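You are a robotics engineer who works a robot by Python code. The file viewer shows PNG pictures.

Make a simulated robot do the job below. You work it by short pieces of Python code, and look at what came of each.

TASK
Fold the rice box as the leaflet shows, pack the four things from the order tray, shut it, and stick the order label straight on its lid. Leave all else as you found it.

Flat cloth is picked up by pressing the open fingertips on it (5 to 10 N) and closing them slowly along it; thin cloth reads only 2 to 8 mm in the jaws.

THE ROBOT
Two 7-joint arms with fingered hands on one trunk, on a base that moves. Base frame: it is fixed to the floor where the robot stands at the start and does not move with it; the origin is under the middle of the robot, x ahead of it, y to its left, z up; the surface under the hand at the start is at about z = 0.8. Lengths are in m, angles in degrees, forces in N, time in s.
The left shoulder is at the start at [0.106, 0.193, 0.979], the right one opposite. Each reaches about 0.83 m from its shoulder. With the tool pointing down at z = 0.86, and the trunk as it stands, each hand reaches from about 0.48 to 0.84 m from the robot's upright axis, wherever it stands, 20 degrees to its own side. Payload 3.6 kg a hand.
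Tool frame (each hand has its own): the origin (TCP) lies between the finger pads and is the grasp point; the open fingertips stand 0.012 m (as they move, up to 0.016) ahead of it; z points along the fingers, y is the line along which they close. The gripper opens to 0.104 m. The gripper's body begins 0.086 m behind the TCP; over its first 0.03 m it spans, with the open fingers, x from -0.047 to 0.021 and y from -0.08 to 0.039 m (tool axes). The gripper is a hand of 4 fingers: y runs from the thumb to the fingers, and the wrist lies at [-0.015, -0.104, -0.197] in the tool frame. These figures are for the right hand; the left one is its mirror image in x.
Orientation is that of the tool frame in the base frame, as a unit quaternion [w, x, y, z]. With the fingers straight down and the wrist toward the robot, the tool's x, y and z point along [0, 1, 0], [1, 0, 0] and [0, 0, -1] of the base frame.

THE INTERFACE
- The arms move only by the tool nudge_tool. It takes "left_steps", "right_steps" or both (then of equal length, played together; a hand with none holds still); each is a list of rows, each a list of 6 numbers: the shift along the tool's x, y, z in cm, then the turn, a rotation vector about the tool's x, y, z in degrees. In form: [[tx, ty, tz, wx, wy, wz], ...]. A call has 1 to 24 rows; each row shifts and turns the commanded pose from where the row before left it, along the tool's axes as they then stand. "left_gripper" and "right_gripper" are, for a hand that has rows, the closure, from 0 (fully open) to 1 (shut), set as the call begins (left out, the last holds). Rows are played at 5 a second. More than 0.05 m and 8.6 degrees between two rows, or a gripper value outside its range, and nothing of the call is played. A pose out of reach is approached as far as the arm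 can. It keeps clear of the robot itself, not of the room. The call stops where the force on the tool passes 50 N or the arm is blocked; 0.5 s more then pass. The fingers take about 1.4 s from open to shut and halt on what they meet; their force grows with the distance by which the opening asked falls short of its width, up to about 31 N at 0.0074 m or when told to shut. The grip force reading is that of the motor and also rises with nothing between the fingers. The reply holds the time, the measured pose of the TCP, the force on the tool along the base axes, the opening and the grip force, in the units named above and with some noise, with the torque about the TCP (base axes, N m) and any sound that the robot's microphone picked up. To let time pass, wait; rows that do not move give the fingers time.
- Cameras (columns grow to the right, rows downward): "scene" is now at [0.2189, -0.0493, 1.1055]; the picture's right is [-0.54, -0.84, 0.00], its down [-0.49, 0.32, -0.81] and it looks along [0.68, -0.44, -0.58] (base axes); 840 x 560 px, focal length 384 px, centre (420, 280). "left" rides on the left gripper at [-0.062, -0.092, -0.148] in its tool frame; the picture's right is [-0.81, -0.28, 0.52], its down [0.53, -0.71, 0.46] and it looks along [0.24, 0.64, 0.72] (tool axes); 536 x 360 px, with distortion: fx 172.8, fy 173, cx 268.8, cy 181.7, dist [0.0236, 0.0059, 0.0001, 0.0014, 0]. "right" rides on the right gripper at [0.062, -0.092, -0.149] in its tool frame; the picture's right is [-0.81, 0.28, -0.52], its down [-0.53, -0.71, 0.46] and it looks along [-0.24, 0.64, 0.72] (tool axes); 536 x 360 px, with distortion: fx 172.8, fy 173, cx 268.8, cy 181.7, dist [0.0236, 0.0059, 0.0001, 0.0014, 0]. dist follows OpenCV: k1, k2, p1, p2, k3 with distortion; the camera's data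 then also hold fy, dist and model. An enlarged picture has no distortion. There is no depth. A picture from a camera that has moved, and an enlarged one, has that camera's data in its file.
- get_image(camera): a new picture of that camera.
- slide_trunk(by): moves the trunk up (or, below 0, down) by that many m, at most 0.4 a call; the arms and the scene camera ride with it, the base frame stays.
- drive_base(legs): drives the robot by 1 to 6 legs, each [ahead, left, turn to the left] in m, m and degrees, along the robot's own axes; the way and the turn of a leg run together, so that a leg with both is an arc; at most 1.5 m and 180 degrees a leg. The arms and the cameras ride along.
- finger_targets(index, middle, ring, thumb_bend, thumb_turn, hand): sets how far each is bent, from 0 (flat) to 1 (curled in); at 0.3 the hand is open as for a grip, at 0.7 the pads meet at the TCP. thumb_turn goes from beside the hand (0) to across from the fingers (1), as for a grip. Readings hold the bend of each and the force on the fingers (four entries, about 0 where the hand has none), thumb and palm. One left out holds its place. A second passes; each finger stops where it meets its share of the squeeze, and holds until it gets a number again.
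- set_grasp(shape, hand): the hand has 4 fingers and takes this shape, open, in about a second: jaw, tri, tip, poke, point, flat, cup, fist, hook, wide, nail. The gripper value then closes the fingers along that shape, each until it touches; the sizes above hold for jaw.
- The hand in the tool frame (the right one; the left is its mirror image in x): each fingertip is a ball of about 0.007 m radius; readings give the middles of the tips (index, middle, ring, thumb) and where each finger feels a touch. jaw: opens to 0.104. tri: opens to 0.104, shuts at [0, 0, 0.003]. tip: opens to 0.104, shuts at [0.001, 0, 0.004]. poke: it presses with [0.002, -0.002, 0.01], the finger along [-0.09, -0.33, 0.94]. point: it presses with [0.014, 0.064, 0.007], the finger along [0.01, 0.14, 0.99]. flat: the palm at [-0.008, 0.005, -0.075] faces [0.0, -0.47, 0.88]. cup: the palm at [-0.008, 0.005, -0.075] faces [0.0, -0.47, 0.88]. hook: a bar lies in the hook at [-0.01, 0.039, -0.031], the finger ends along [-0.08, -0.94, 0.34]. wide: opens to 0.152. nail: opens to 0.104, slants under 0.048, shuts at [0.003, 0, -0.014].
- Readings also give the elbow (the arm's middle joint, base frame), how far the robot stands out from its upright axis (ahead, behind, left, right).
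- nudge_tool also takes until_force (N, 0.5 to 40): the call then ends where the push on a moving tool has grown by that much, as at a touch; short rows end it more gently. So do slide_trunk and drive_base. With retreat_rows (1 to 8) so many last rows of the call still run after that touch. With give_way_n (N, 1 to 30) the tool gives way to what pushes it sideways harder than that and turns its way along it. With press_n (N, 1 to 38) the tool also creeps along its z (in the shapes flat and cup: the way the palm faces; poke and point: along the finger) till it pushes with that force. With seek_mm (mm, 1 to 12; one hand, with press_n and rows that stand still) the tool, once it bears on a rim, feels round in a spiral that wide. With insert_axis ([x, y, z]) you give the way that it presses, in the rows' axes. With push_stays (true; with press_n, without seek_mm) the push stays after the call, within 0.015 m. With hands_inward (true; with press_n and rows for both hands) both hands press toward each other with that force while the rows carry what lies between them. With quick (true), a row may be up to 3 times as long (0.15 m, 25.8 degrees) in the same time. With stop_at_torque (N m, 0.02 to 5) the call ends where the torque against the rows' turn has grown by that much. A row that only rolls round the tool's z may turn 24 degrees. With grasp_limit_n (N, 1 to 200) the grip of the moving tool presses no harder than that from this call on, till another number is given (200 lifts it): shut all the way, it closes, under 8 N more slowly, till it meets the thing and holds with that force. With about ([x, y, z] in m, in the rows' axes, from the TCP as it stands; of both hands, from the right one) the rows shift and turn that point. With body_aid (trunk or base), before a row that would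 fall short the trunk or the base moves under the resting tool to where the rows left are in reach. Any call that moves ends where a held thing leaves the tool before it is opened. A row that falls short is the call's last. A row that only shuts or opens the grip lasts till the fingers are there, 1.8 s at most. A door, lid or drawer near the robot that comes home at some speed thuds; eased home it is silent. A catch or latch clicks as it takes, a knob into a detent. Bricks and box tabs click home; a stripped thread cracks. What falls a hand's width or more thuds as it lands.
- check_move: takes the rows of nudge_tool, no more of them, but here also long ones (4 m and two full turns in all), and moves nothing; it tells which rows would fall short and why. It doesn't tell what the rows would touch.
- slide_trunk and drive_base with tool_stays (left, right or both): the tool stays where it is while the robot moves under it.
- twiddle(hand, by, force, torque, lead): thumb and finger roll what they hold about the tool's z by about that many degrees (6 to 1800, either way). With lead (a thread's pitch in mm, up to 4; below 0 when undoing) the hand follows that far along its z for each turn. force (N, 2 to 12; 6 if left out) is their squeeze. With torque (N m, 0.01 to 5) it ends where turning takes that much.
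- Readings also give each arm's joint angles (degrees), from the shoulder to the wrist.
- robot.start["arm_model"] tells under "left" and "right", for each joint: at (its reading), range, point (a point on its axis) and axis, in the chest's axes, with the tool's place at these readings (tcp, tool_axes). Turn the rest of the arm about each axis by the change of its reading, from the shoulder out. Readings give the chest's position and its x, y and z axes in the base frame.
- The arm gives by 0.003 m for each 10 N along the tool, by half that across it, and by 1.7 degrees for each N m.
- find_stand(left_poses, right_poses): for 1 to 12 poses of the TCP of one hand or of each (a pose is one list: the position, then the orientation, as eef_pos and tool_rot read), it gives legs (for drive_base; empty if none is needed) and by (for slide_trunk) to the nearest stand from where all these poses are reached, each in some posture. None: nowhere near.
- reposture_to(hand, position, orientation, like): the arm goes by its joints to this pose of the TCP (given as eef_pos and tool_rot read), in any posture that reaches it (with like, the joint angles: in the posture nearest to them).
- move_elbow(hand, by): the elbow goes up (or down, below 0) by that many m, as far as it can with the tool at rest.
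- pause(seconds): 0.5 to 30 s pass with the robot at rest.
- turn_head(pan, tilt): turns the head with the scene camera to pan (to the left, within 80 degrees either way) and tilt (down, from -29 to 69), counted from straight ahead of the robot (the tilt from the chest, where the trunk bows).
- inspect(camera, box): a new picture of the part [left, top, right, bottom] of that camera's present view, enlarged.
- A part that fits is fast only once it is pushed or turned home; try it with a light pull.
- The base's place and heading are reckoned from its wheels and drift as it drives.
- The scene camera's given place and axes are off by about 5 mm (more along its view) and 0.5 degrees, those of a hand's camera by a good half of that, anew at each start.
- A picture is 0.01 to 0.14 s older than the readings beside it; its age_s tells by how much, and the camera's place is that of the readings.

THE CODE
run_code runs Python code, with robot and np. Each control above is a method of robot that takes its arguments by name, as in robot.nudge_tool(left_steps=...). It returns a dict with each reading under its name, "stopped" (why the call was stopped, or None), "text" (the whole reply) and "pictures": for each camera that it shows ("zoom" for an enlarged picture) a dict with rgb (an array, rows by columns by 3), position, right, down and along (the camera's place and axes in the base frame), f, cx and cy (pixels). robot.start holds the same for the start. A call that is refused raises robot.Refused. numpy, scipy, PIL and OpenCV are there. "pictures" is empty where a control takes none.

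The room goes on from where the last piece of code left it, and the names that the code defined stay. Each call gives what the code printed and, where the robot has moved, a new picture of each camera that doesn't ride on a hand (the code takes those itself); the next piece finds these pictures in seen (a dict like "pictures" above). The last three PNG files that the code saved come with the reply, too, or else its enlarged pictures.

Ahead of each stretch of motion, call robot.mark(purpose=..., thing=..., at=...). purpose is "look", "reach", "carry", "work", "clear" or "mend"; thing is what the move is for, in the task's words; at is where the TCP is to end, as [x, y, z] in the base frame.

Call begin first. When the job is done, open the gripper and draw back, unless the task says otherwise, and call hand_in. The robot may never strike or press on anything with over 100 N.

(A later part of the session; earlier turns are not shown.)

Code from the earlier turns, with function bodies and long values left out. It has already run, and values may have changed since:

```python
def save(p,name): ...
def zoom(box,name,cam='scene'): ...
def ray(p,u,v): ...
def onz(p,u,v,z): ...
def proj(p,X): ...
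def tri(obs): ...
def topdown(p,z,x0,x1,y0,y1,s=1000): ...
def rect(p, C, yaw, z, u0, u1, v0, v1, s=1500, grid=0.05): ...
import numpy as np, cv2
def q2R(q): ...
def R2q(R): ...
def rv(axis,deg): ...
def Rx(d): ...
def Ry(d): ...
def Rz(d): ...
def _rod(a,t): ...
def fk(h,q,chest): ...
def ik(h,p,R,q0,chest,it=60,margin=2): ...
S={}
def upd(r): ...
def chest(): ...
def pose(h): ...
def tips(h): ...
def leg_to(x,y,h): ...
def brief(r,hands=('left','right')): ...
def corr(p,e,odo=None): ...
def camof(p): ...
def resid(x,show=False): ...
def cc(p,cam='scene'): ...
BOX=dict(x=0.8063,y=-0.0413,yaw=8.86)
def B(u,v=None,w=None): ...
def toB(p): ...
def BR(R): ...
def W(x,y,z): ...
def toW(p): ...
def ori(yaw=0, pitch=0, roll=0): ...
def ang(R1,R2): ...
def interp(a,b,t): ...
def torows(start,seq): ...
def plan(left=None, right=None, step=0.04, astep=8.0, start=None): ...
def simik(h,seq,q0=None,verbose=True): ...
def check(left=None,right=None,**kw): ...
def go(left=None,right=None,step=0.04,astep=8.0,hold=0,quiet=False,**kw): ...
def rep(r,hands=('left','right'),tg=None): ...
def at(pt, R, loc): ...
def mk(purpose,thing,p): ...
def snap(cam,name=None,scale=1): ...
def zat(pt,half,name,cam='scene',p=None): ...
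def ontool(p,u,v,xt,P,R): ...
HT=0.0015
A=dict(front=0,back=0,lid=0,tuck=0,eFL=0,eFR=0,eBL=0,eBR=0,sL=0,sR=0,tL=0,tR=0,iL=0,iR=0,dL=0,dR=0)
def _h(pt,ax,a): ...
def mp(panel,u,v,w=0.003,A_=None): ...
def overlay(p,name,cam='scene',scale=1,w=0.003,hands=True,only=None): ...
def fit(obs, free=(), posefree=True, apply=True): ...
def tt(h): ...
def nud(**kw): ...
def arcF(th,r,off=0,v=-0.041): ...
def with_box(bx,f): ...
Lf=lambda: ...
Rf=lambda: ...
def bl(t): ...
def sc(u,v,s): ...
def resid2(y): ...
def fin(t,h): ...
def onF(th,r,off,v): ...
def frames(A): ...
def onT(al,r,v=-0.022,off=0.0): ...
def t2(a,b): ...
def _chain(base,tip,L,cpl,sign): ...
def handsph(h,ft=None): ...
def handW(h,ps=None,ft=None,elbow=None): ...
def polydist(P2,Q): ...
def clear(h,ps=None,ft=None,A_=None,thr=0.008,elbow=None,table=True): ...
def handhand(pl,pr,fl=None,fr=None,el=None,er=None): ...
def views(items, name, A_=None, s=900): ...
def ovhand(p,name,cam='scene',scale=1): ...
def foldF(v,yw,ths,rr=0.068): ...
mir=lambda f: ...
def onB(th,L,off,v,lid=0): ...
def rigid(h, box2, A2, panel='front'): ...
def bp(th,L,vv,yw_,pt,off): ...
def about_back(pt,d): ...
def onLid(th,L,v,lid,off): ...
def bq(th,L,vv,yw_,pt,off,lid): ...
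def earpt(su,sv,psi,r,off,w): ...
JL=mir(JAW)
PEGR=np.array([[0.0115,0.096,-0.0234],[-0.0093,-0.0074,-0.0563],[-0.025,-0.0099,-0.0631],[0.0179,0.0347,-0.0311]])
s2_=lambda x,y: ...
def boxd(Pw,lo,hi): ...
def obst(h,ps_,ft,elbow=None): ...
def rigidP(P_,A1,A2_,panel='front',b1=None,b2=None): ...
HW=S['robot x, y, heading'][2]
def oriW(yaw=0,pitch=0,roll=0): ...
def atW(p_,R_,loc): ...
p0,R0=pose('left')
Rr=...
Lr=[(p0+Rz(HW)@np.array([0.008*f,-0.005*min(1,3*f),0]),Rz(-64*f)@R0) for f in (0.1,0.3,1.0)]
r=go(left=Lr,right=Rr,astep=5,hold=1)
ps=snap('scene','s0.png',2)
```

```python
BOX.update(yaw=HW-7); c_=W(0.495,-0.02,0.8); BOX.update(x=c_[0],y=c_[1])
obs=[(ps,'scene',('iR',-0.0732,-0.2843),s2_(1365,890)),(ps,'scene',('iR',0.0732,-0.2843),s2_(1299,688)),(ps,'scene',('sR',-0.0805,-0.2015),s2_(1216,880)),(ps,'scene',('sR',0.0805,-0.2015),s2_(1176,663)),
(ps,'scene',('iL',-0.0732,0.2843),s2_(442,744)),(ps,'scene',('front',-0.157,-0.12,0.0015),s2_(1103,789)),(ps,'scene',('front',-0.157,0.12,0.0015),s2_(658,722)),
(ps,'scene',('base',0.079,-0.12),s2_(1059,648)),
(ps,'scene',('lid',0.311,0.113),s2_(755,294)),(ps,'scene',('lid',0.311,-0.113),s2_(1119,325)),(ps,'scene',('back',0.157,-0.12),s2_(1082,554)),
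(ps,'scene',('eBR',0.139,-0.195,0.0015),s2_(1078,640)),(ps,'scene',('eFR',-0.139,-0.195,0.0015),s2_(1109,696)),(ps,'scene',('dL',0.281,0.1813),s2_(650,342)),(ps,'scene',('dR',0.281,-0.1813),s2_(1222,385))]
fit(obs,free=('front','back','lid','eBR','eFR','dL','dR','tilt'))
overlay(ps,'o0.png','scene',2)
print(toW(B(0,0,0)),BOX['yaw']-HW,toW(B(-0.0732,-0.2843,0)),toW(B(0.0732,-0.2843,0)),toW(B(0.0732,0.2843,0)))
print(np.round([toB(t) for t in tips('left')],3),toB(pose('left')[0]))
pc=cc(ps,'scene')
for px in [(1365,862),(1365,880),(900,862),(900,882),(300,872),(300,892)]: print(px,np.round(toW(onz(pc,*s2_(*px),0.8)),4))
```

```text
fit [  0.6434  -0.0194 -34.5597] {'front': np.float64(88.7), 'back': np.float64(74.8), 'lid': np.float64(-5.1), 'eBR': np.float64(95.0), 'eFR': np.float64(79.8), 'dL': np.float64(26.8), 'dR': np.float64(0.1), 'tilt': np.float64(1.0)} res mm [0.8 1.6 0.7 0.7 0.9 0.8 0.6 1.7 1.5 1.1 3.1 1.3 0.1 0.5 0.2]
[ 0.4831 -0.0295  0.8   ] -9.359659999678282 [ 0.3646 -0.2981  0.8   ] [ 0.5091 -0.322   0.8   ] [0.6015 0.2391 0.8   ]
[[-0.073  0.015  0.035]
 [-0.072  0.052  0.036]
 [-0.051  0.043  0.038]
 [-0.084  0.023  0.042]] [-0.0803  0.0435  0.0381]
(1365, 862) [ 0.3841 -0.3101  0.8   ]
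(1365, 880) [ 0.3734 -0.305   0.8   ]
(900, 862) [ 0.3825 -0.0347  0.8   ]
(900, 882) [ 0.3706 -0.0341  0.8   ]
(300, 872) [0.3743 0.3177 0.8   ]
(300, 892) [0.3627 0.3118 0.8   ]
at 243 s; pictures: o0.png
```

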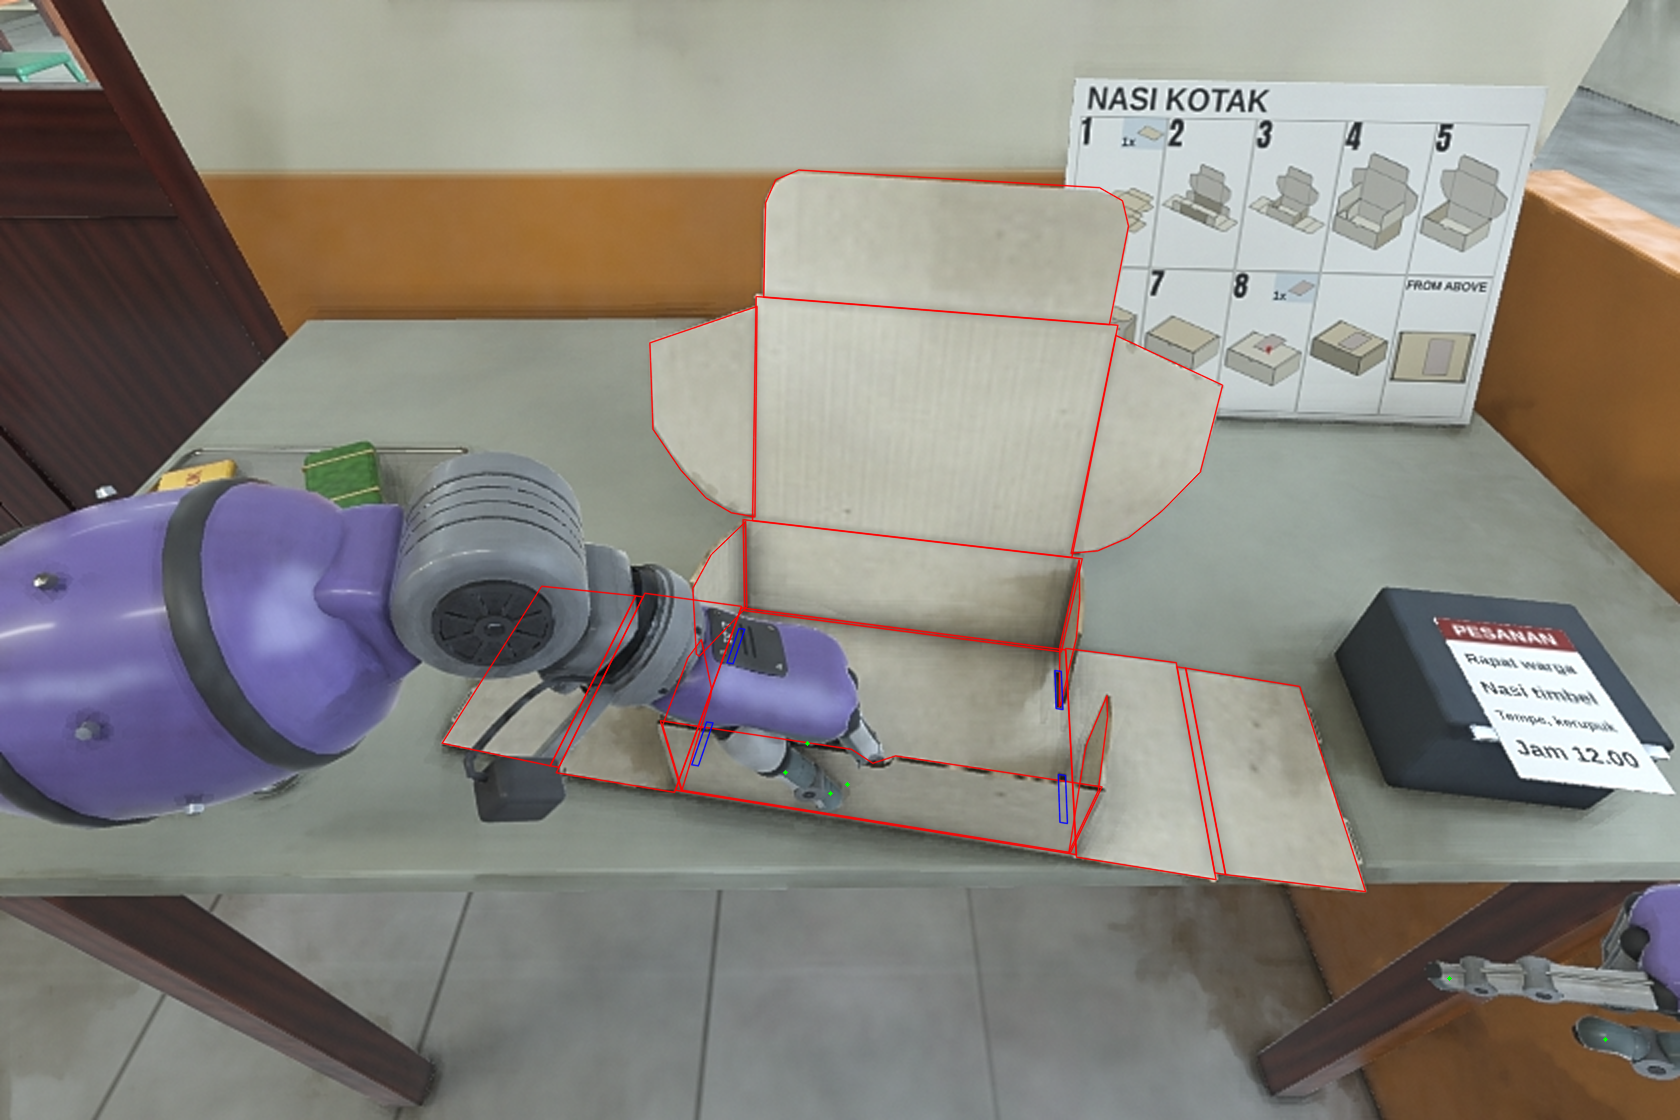

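```python
pin=B(-0.079,0.03,0); d_=-6.0
c0=np.array([BOX['x'],BOX['y'],0.8]); c1=pin+Rz(d_)@(c0-pin)+Rz(HW)@np.array([0.0,0.05,0])
box2=dict(x=c1[0],y=c1[1],yaw=BOX['yaw']+d_)
A2=dict(A,tilt=0)
Lg=rigid('left',box2,A)
Bsave=dict(BOX); BOX.update(box2)
print(toW(B(0,0,0)),toW(B(-0.0732,-0.2843,0)),toW(B(-0.074,-0.24,0)),toW(B(0.0732,0.2843,0)))
Rpre=at(np.array([-0.075,-0.315,-0.014]),ori(75,-3),PEGR[0])
Rin=at(np.array([-0.058,-0.262,-0.016]),ori(72,0),PEGR[0])
print(toW(B(-0.058,-0.262,-0.016)))
for P_ in (Rpre,Rin): print(clear('right',P_,PEGR,A2,thr=.015),'|',obst('right',P_,PEGR))
RL=[]
for th,yw,uu,rr in [(8,72,-.057,.139),(18,73,-.053,.139),(30,75,-.046,.138),(44,78,-.038,.138),(58,82,-.03,.138),(72,85,-.022,.138),(86,88,-.018,.137),(97,90,-.016,.135)]:
    t=np.radians(th); pt=np.array([uu,-(.123+rr*np.cos(t)+.0085*np.sin(t)),HT+rr*np.sin(t)-.0085*np.cos(t)])
    P_=at(pt,ori(yw,2),PEGR[0]); RL.append(P_)
    dl=min(th/48,1)*28
    print(th,np.round(pt,3),clear('right',P_,PEGR,dict(A2,sR=th-dl*.43,tR=dl/2,iR=dl/2)),'|',obst('right',P_,PEGR),handhand(Lg,P_,JL,PEGR))
check(right=[Rpre,Rin]+RL); check(left=[Lg])
BOX.update(Bsave)
```

```text
[0.4782 0.0131 0.8   ] [ 0.3324 -0.2417  0.8   ] [ 0.3433 -0.1988  0.8   ] [0.6241 0.2678 0.8   ]
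[ 0.3529 -0.2242  0.784 ]
 | 
index-iR:-9 indextip-iR:-4 | 
8 [-0.057 -0.262  0.012] index-iR:-9 indextip-iR:-8 |  indextip/indextip:236
18 [-0.053 -0.258  0.036] index-iR:-8 indextip-iR:-7 |  index/indextip:230
30 [-0.046 -0.247  0.063] index-iR:-3 indextip-iR:-2 |  index/indextip:219
44 [-0.038 -0.228  0.091] indextip-iR:-1 index-iR:3 |  middle/indextip:203
58 [-0.03  -0.203  0.114] indextip-iR:-1 index-iR:7 |  middle/indextip:181
72 [-0.022 -0.174  0.13 ] indextip-iR:-1 |  middle/indextip:157
86 [-0.018 -0.141  0.138] indextip-iR:-1 |  middle/indextip:130
97 [-0.016 -0.115  0.137] indextip-iR:-2 |  middle/indextip:108
right rows 12 worst [0.     0.0001 3.    ] q [ 93  74 -62 122 104 -61 -33] elbowW [ 0.1835 -0.487   1.0817]
every row is in reach
right fingertips at the last pose, as now bent (base frame): [[0.571, -0.053, 0.937], [0.52, -0.147, 0.966], [0.53, -0.158, 0.971], [0.526, -0.097, 0.943]]
left rows 2 worst [0. 0. 0.] q [ 91  55 -72 122  86 -56 -24] elbowW [0.2594 0.4312 1.0305]
every row is in reach
left fingertips at the last pose, as now bent (base frame): [[0.611, 0.081, 0.836], [0.637, 0.109, 0.837], [0.647, 0.088, 0.839], [0.608, 0.095, 0.843]]
at 243 s; pictures: scene
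```

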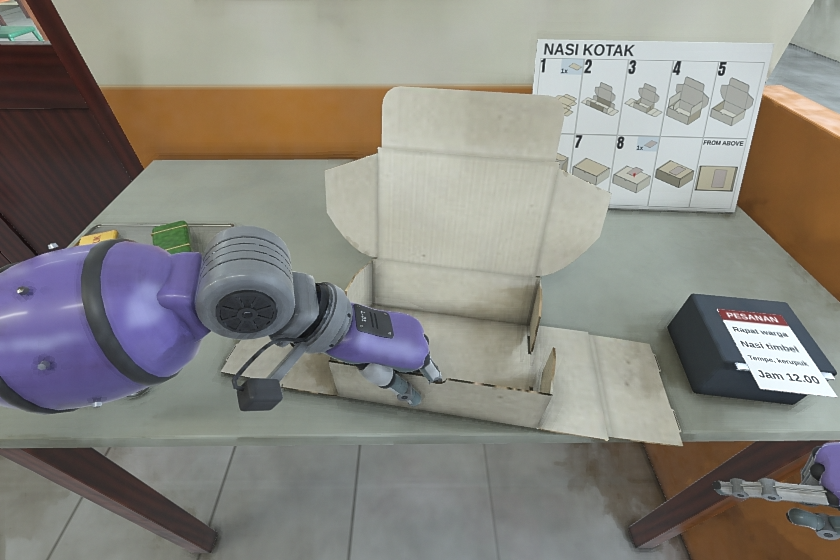

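```python
BOX.update(box2)
Rpre=at(np.array([-0.075,-0.315,-0.022]),ori(75,-3),PEGR[0])
mk('carry','rice box, right flap over the table edge',Lg)
r=go(left=[Lg],right=[Rpre],step=0.015,astep=3)
mk('work','hold the rice box down',Lg)
r=nud(left_steps=[[0]*6]*3,press_n=11,push_stays=True)
ps=snap('scene','s0.png',2); A['tilt']=0; overlay(ps,'o0.png','scene',2)
```

```text
t 244.0 stopped: None
  left B [-0.0811  0.0438  0.0364] err 0.0019 0.2 F [-0.5 -0.4  0. ] ff [15.9, 6.7, 0.1, 0.1, 20.7, 0.0] open 0.0 q [ 91  55 -71 121  86 -57 -24]
  right B [-0.0884 -0.4114 -0.0397] err 0.0010 0.7 F [ 0.5  0.3 -0.5] ff [0.1, 0.0, 0.1, 0.1, 0.0, 0.0] open 0.0481 q [ 80 104 -90 122 118 -29 -72]
  extra {'left_touch': [[-0.0112, 0.0367, -0.0414], [0.0076, -0.0065, 0.0017], None, [-0.0074, 0.0202, -0.004]], "left joints allow a turn about the tool's z of": [180.0, -100.0], "right joints allow a turn about the tool's z of": [10.0, -170.0]}
t 245.1 stopped: None
  left B [-0.0796  0.0447  0.0318]  F [-2.   2.6 12.8] ff [17.8, 7.0, 0.0, 0.0, 22.7, 0.1] open 0.0 q [ 90  55 -71 121  86 -56 -25]
  extra {'left_mean force': [0.28, 1.27, 6.17], 'left_still pressing with': 11, 'left_touch': [[-0.011, 0.0343, -0.0432], [0.0079, -0.0073, 0.0008], None, [-0.0081, 0.0207, -0.0036]], 'right_mean force': [0.13, 0.02, -0.11], "left joints allow a turn about the tool's z of": [180.0, -100.0]}
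at 245 s; pictures: scene, s0.png, o0.png
```

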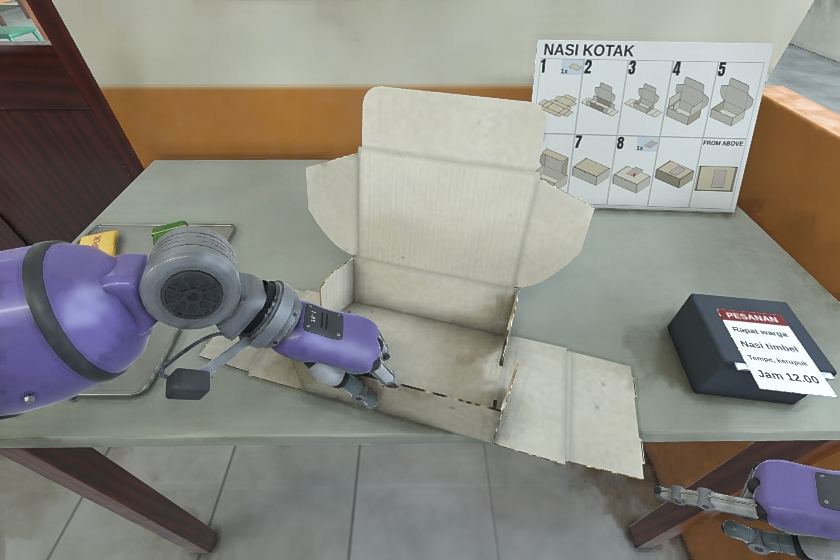

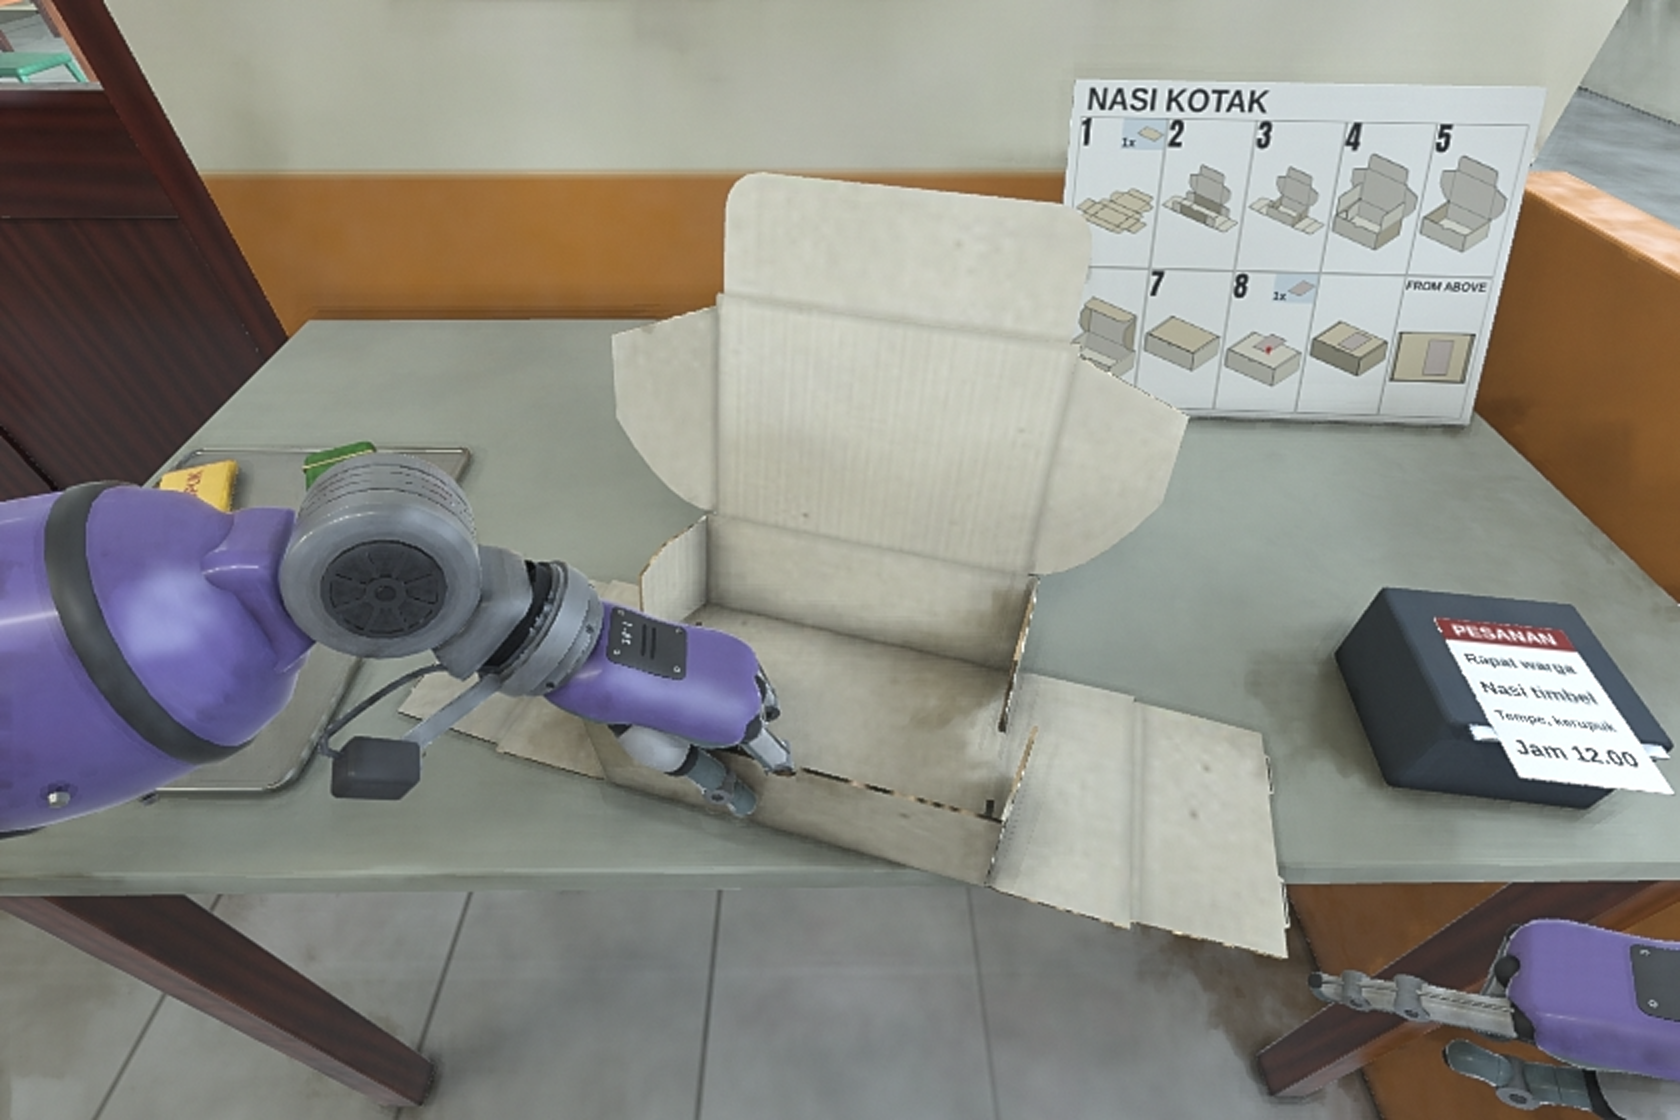

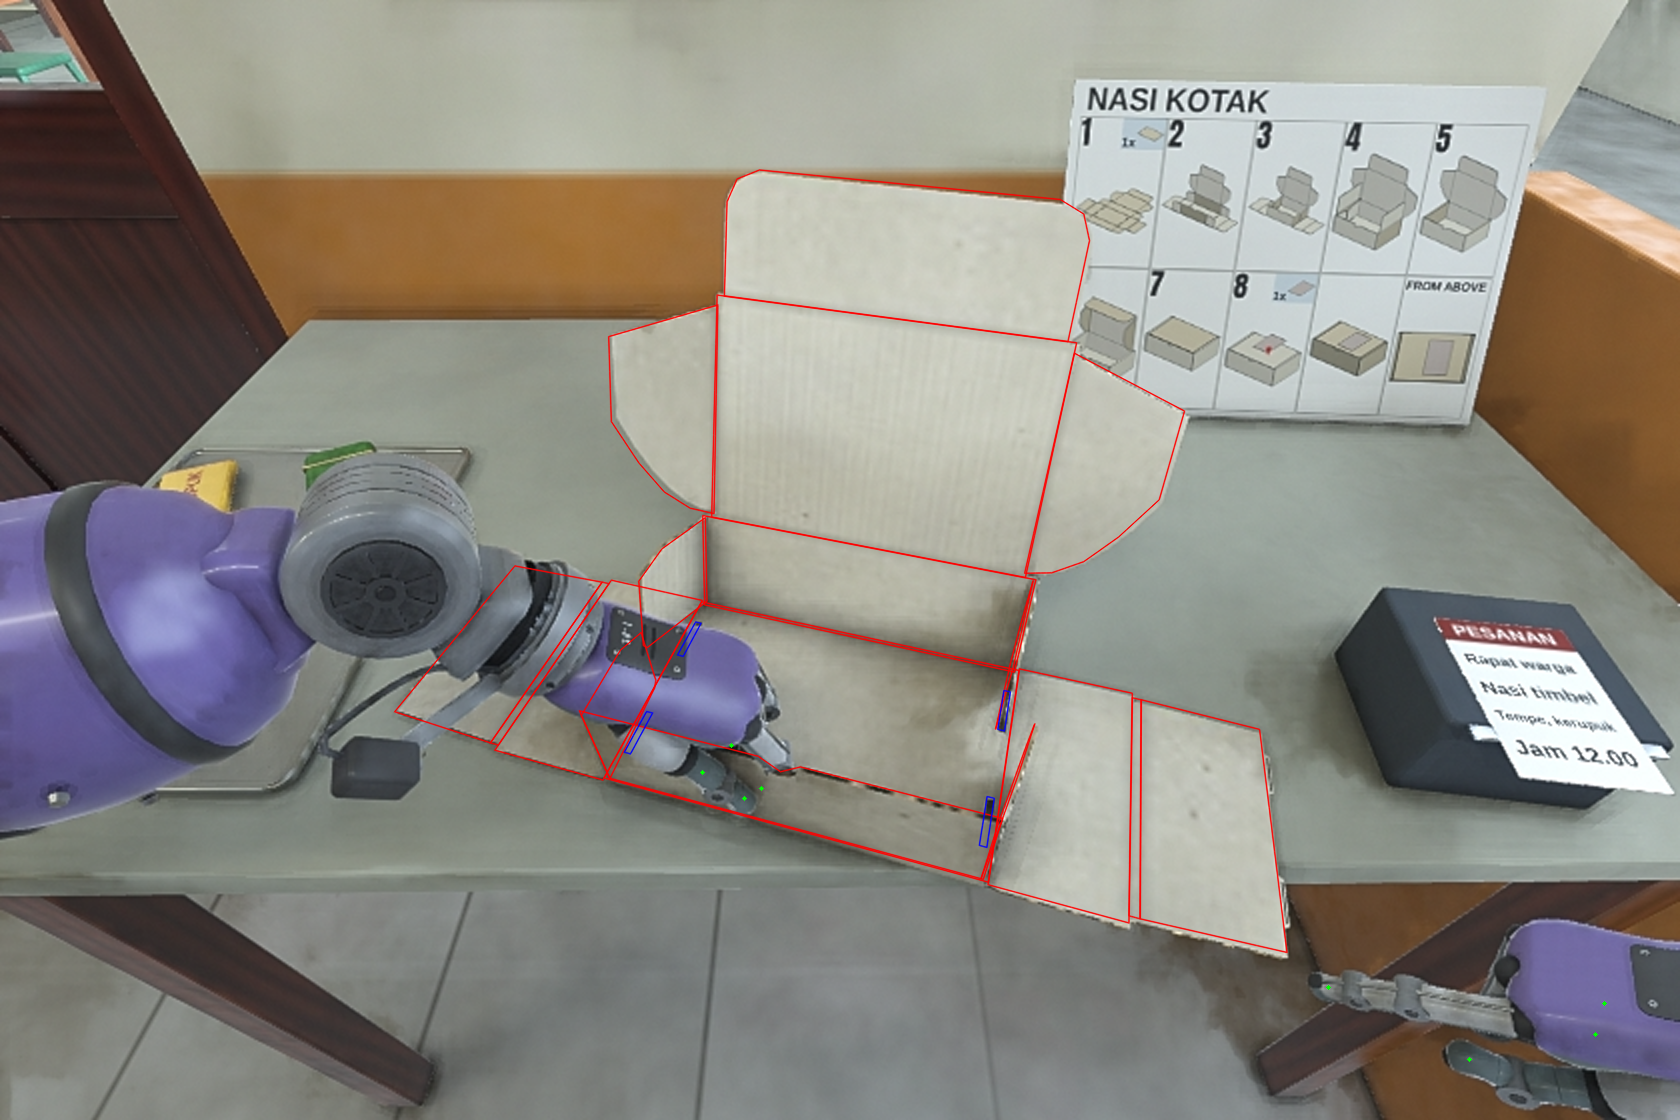

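```python
Rin=at(np.array([-0.059,-0.262,-0.020]),ori(72,0),PEGR[0])
def onS(sv,th,rr,uu,off=.0085):
    t=np.radians(th); return np.array([uu,sv*(.123+rr*np.cos(t)+off*np.sin(t)),HT+rr*np.sin(t)-off*np.cos(t)])
RL=[at(onS(-1,th,rr,uu),ori(yw,2),PEGR[0]) for th,yw,uu,rr in [(8,72,-.059,.139),(18,73,-.055,.139),(30,75,-.047,.138),(44,78,-.038,.138),(58,82,-.03,.138),(72,85,-.022,.138),(86,88,-.018,.137),(97,90,-.016,.135),(104,90,-.016,.133)]]
mk('work','right side wall of the rice box',RL[-1])
r=go(right=[Rin]+RL,step=0.03)
p1=snap('scene','s1.png',2)
RB=[at(onS(-1,th,rr,uu),ori(yw,pi_),PEGR[0]) for th,yw,uu,rr,pi_ in [(85,90,-.016,.137,2),(68,90,-.014,.14,4),(52,90,-.012,.15,6)]]
r=go(right=RB,step=0.04)
ps=snap('scene','s0.png',2)
```

```text
t 248.7 stopped: None
  right B [-0.0052 -0.1938  0.1052] err 0.0010 0.3 F [-1.4 -1.5 -0.3] ff [1.5, 0.1, 0.1, 0.0, 0.0, 0.0] open 0.053 q [ 95  71 -64 122 102 -60 -30]
  extra {'left_still pressing with': 11, 'left_touch': [[-0.0106, 0.0347, -0.0428], [0.0076, -0.0082, 0.0004], None, [-0.0091, 0.0217, -0.0055]], 'right_touch': [[0.0108, 0.1069, -0.0291], None, None, None], "right joints allow a turn about the tool's z of": [70.0, -170.0]}
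t 250.4 stopped: None
  right B [-0.0012 -0.3147  0.0813] err 0.0008 0.1 F [ 0.3 -0.3 -0.4] ff [0.0, 0.0, 0.1, 0.1, 0.0, 0.1] open 0.0477 q [ 84  90 -63 114 124 -56 -65]
  extra {'left_still pressing with': 11, 'left_touch': [[-0.0108, 0.035, -0.0437], [0.0071, -0.0077, 0.0015], None, [-0.0088, 0.022, -0.0047]], "right joints allow a turn about the tool's z of": [40.0, -150.0]}
at 250 s; pictures: scene, s1.png, s0.png
```

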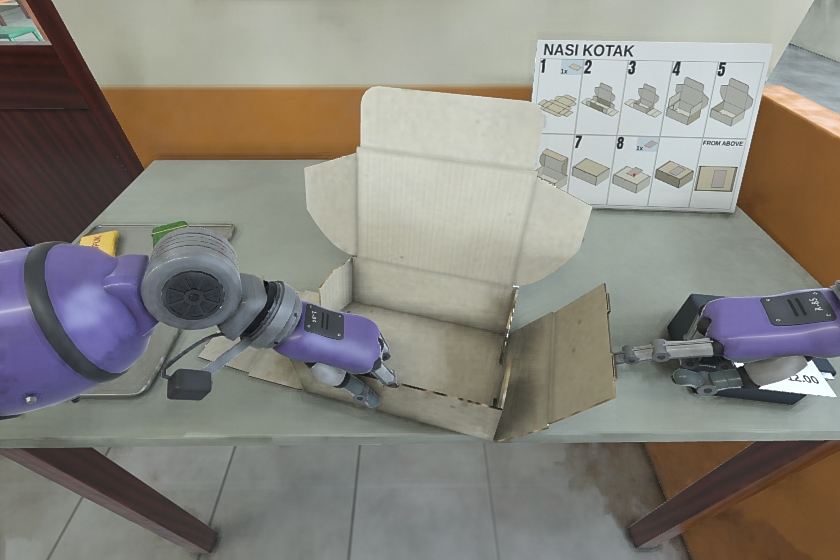

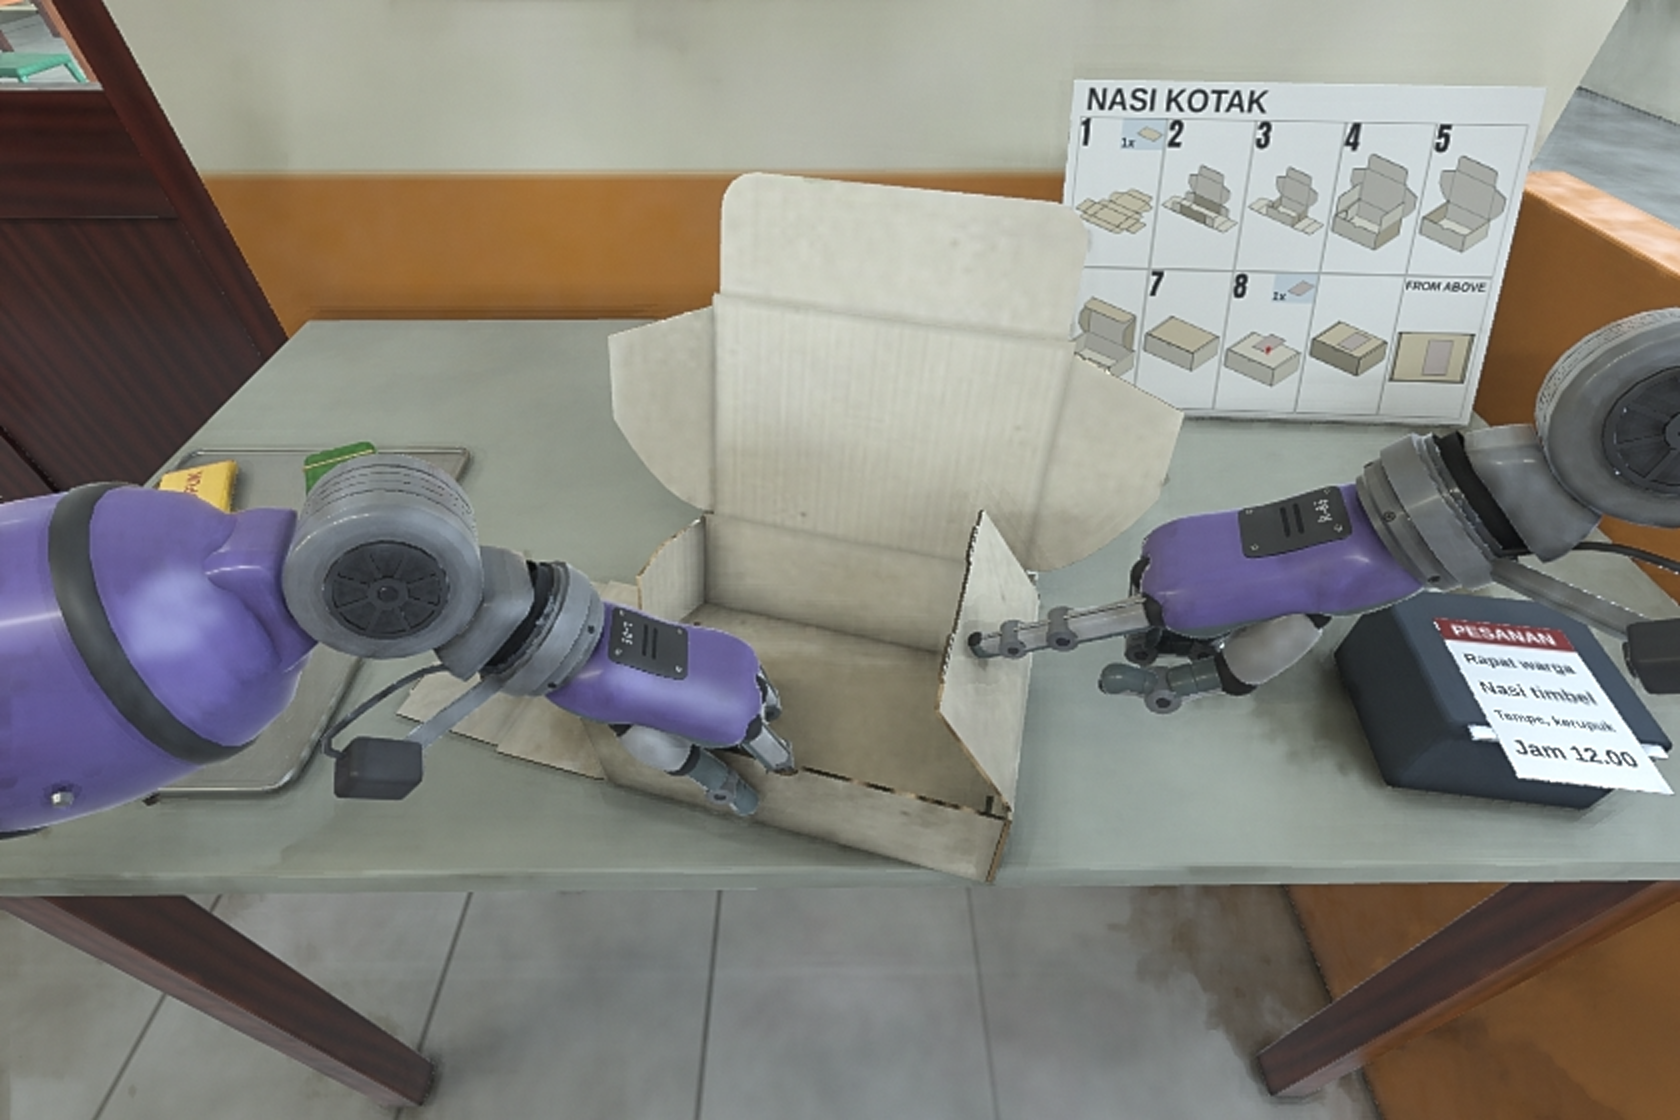

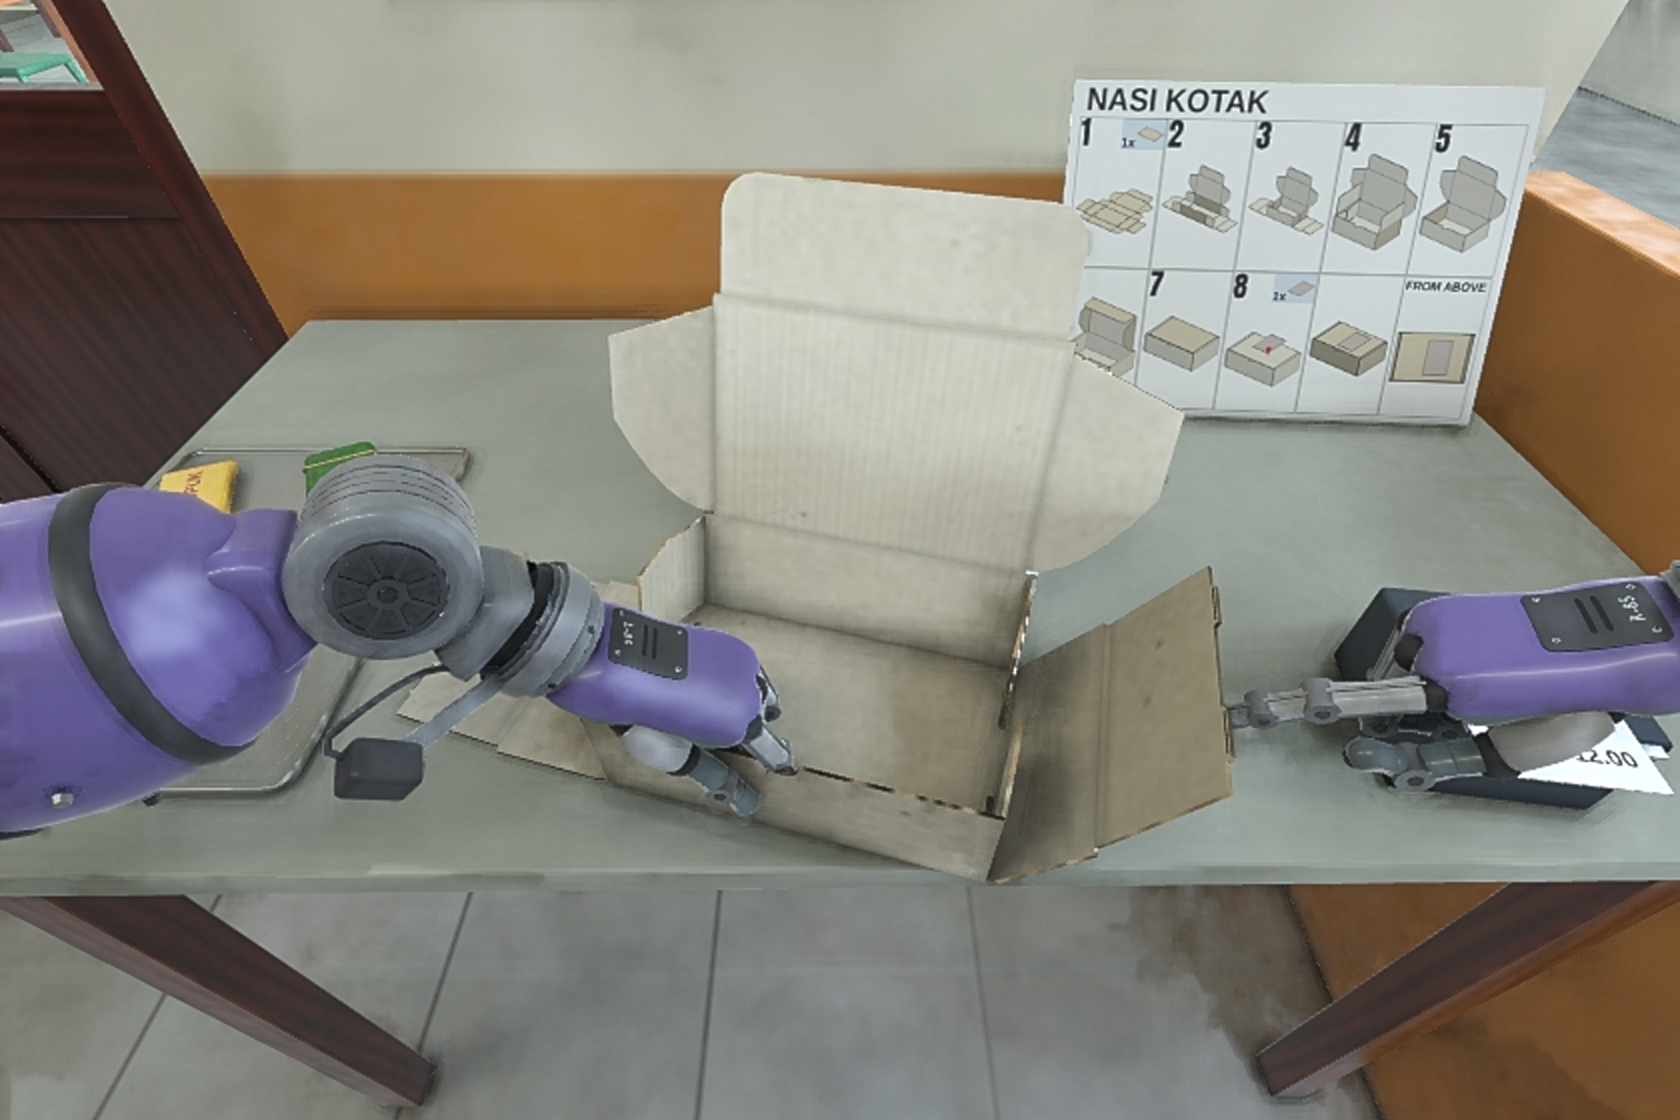

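```python
common=lambda p_:[(p_,'scene',('iL',-0.0732,0.2843),s2_(397,714)),(p_,'scene',('lid',0.311,0.113),s2_(714,293)),(p_,'scene',('lid',0.311,-0.113),s2_(1076,341)),(p_,'scene',('sL',-0.0805,0.2015),s2_(497,752)),(p_,'scene',('base',0.079,0.12),s2_(704,604)),(p_,'scene',('sR',-0.0805,-0.123,0.0015),s2_(988,881))]
A.update(sR=85,tR=15,iR=15)
obs=common(p1)+[(p1,'scene',('iR',-0.0732,-0.2843,.0015),s2_(939,708)),(p1,'scene',('iR',0.0732,-0.2843,.0015),s2_(982,511)),(p1,'scene',('sR',-0.0805,-0.2015,.0015),s2_(1009,817))]
fit(obs,free=('sR','iR','back','lid'),apply=False)
A.update(sR=50,tR=0,iR=0)
obs=common(ps)+[(ps,'scene',('iR',-0.0732,-0.2843,.0015),s2_(1232,793)),(ps,'scene',('iR',0.0732,-0.2843,.0015),s2_(1209,567)),(ps,'scene',('sR',-0.0805,-0.2015,.0015),s2_(1096,855)),(ps,'scene',('sR',0.0805,-0.2015,.0015),s2_(1105,625)),(ps,'scene',('front',-0.157,-0.12,0.0015),s2_(1003,820)),(ps,'scene',('eBL',0.139,0.195,0.0015),s2_(638,575)),(ps,'scene',('eBL',0.152,0.170,0.0015),s2_(668,539)),(ps,'scene',('dL',0.281,0.1813),s2_(608,335)),(ps,'scene',('back',0.157,0.12,.0015),s2_(704,515))]
fit(obs,free=('sR','iR','back','lid','front','eBL','dL'))
overlay(ps,'o0.png','scene',2)
pl_=snap('left','l0.png',2); overlay(pl_,'lo.png','left',2)
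```

```text
fit [  0.6576   0.0196 -40.0806] {'sR': np.float64(90.3), 'iR': np.float64(18.7), 'back': np.float64(72.3), 'lid': np.float64(-0.6)} res mm [1.6 1.5 0.5 0.9 1.6 1.6 0.3 1.8 0.8]
fit [  0.6576   0.0203 -40.1689] {'sR': np.float64(54.0), 'iR': np.float64(6.4), 'back': np.float64(71.5), 'lid': np.float64(0.6), 'front': np.float64(88.0), 'eBL': np.float64(79.3), 'dL': np.float64(18.7)} res mm [2.2 1.4 0.6 1.4 1.4 1.6 0.3 1.1 0.5 1.  0.5 2.3 3.9 0.6 2.5]
at 250 s; pictures: o0.png, l0.png, lo.png
```

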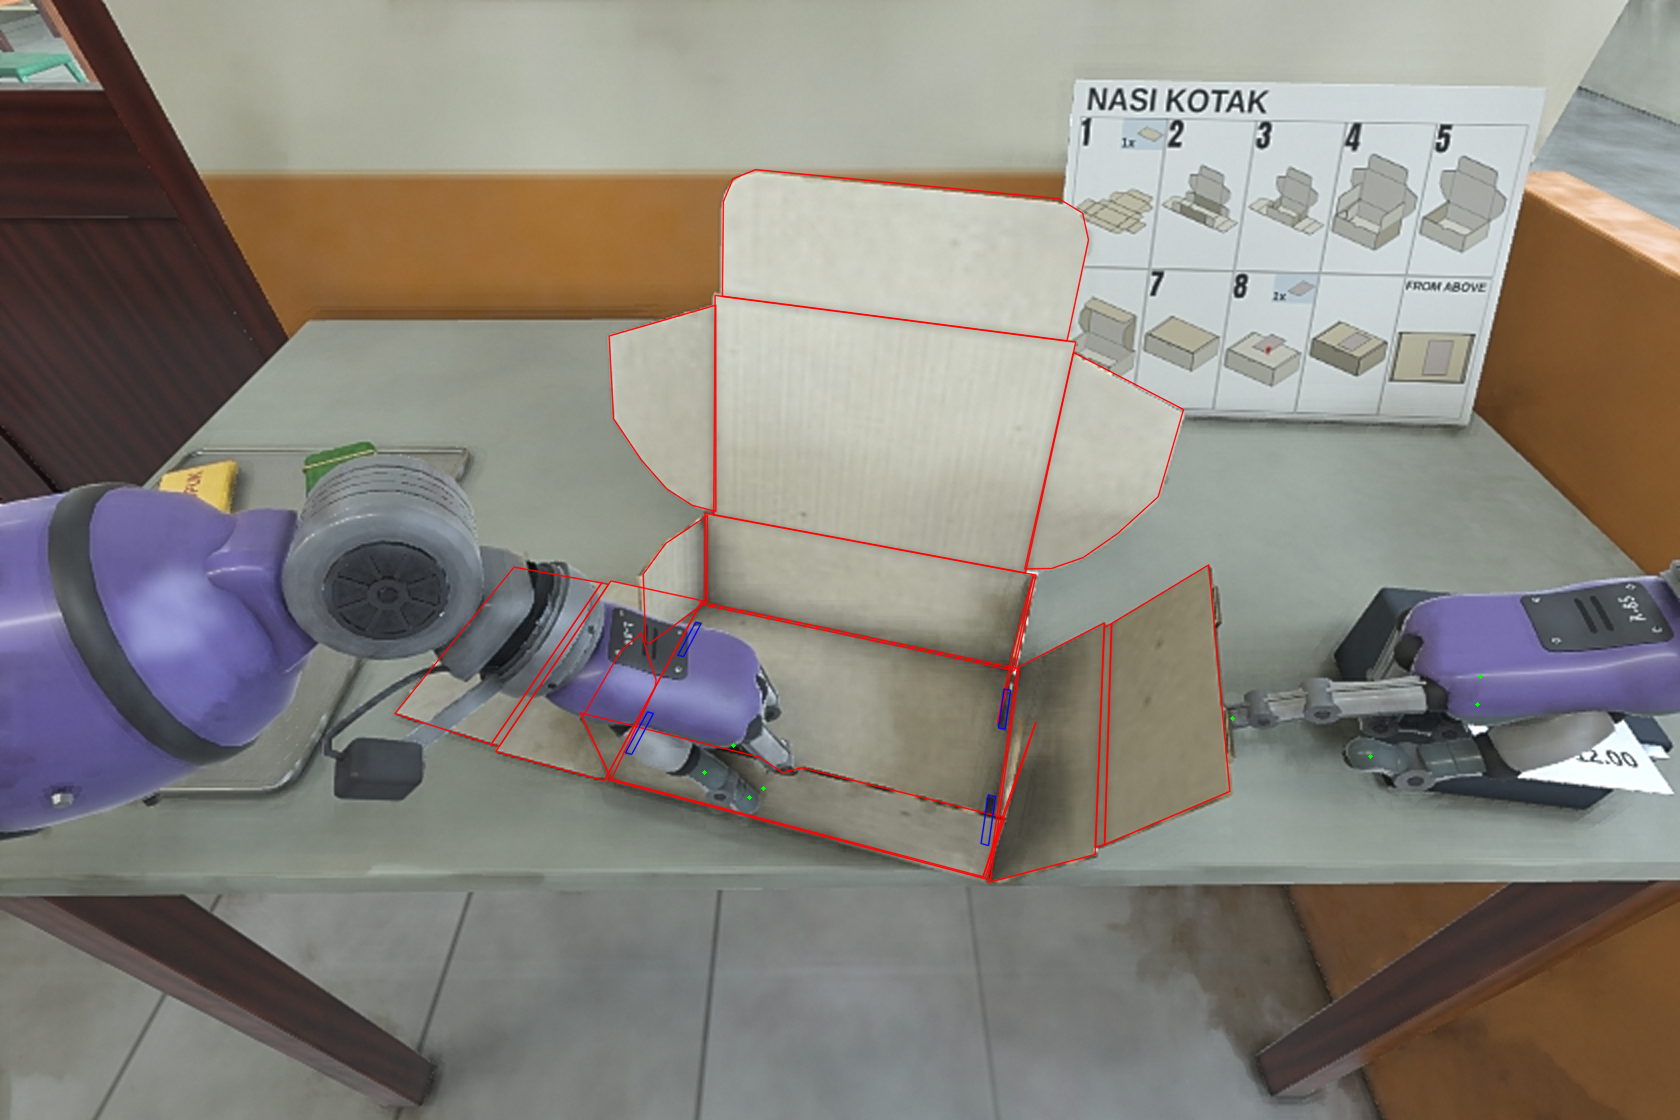

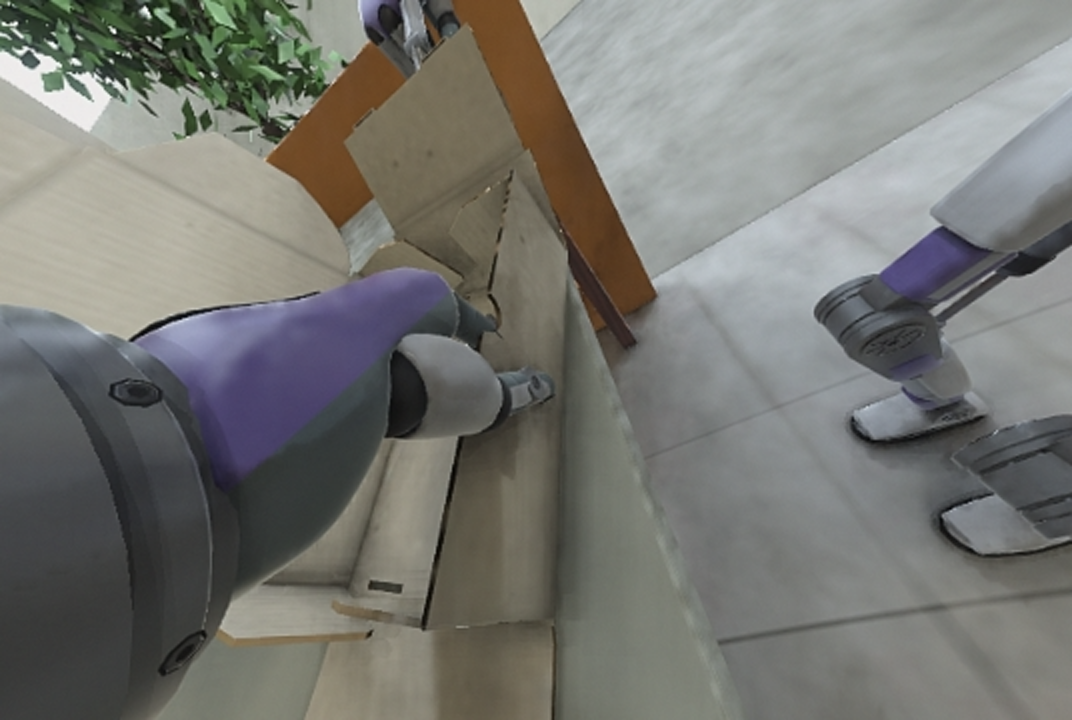

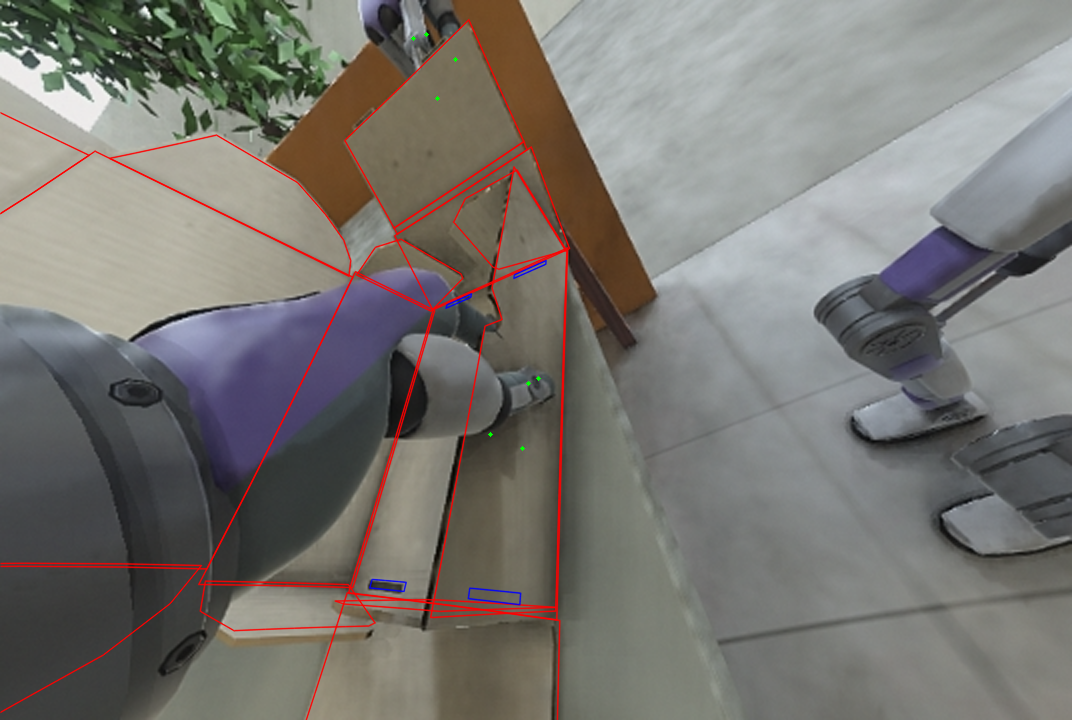

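```python
A['eFR']=89
p0,R0=pose('left')
up1=(p0+np.array([0,0,0.075]),R0)
pre=at(np.array([-0.005,0.19,0.135]),ori(-70,18),np.zeros(3))
print(clear('left',pre,JL),toW(pre[0]))
mk('reach','left rear ear, to hold the back wall upright',pre)
r=go(left=[(p0+np.array([0,0,0.002]),R0),(p0+np.array([0,0,0.004]),R0),(p0+np.array([0,0,0.006]),R0),up1,pre],left_gripper=0.0,step=0.035)
r=robot.set_grasp(shape='flat',hand='left'); rep(r,['left'])
print(np.round(S['left_fingertips'],4),S['left_bend'])
ps=snap('scene','s0.png',2); overlay(ps,'o0.png','scene',2)
```

```text
[0.5232 0.1973 0.935 ]
t 253.0 stopped: None
  left B [-0.0077  0.1899  0.1297] err 0.0060 0.7 F [ 0.3  0.3 -0.9] ff [0.0, 0.0, 0.0, 0.0, 0.0, 0.0] open 0.1039 q [ 92  58 -54  87 123 -74 -65]
  extra {"left joints allow a turn about the tool's z of": [120.0, -210.0]}
t 253.9 stopped: None
  left B [-0.0076  0.1896  0.1297]  F [-0.1  0.3 -0.2] ff [0.0, 0.1, 0.0, 0.0, 0.1, 0.1] open 0.0002 q [ 92  58 -54  87 123 -74 -65]
[[-0.0108  0.0915 -0.0181]
 [ 0.0101  0.1042 -0.0162]
 [ 0.0318  0.0942 -0.0211]
 [-0.0468  0.053  -0.0463]] [0.03, 0.02, 0.04, 0.32, 0.08]
at 254 s; pictures: scene, s0.png, o0.png
```

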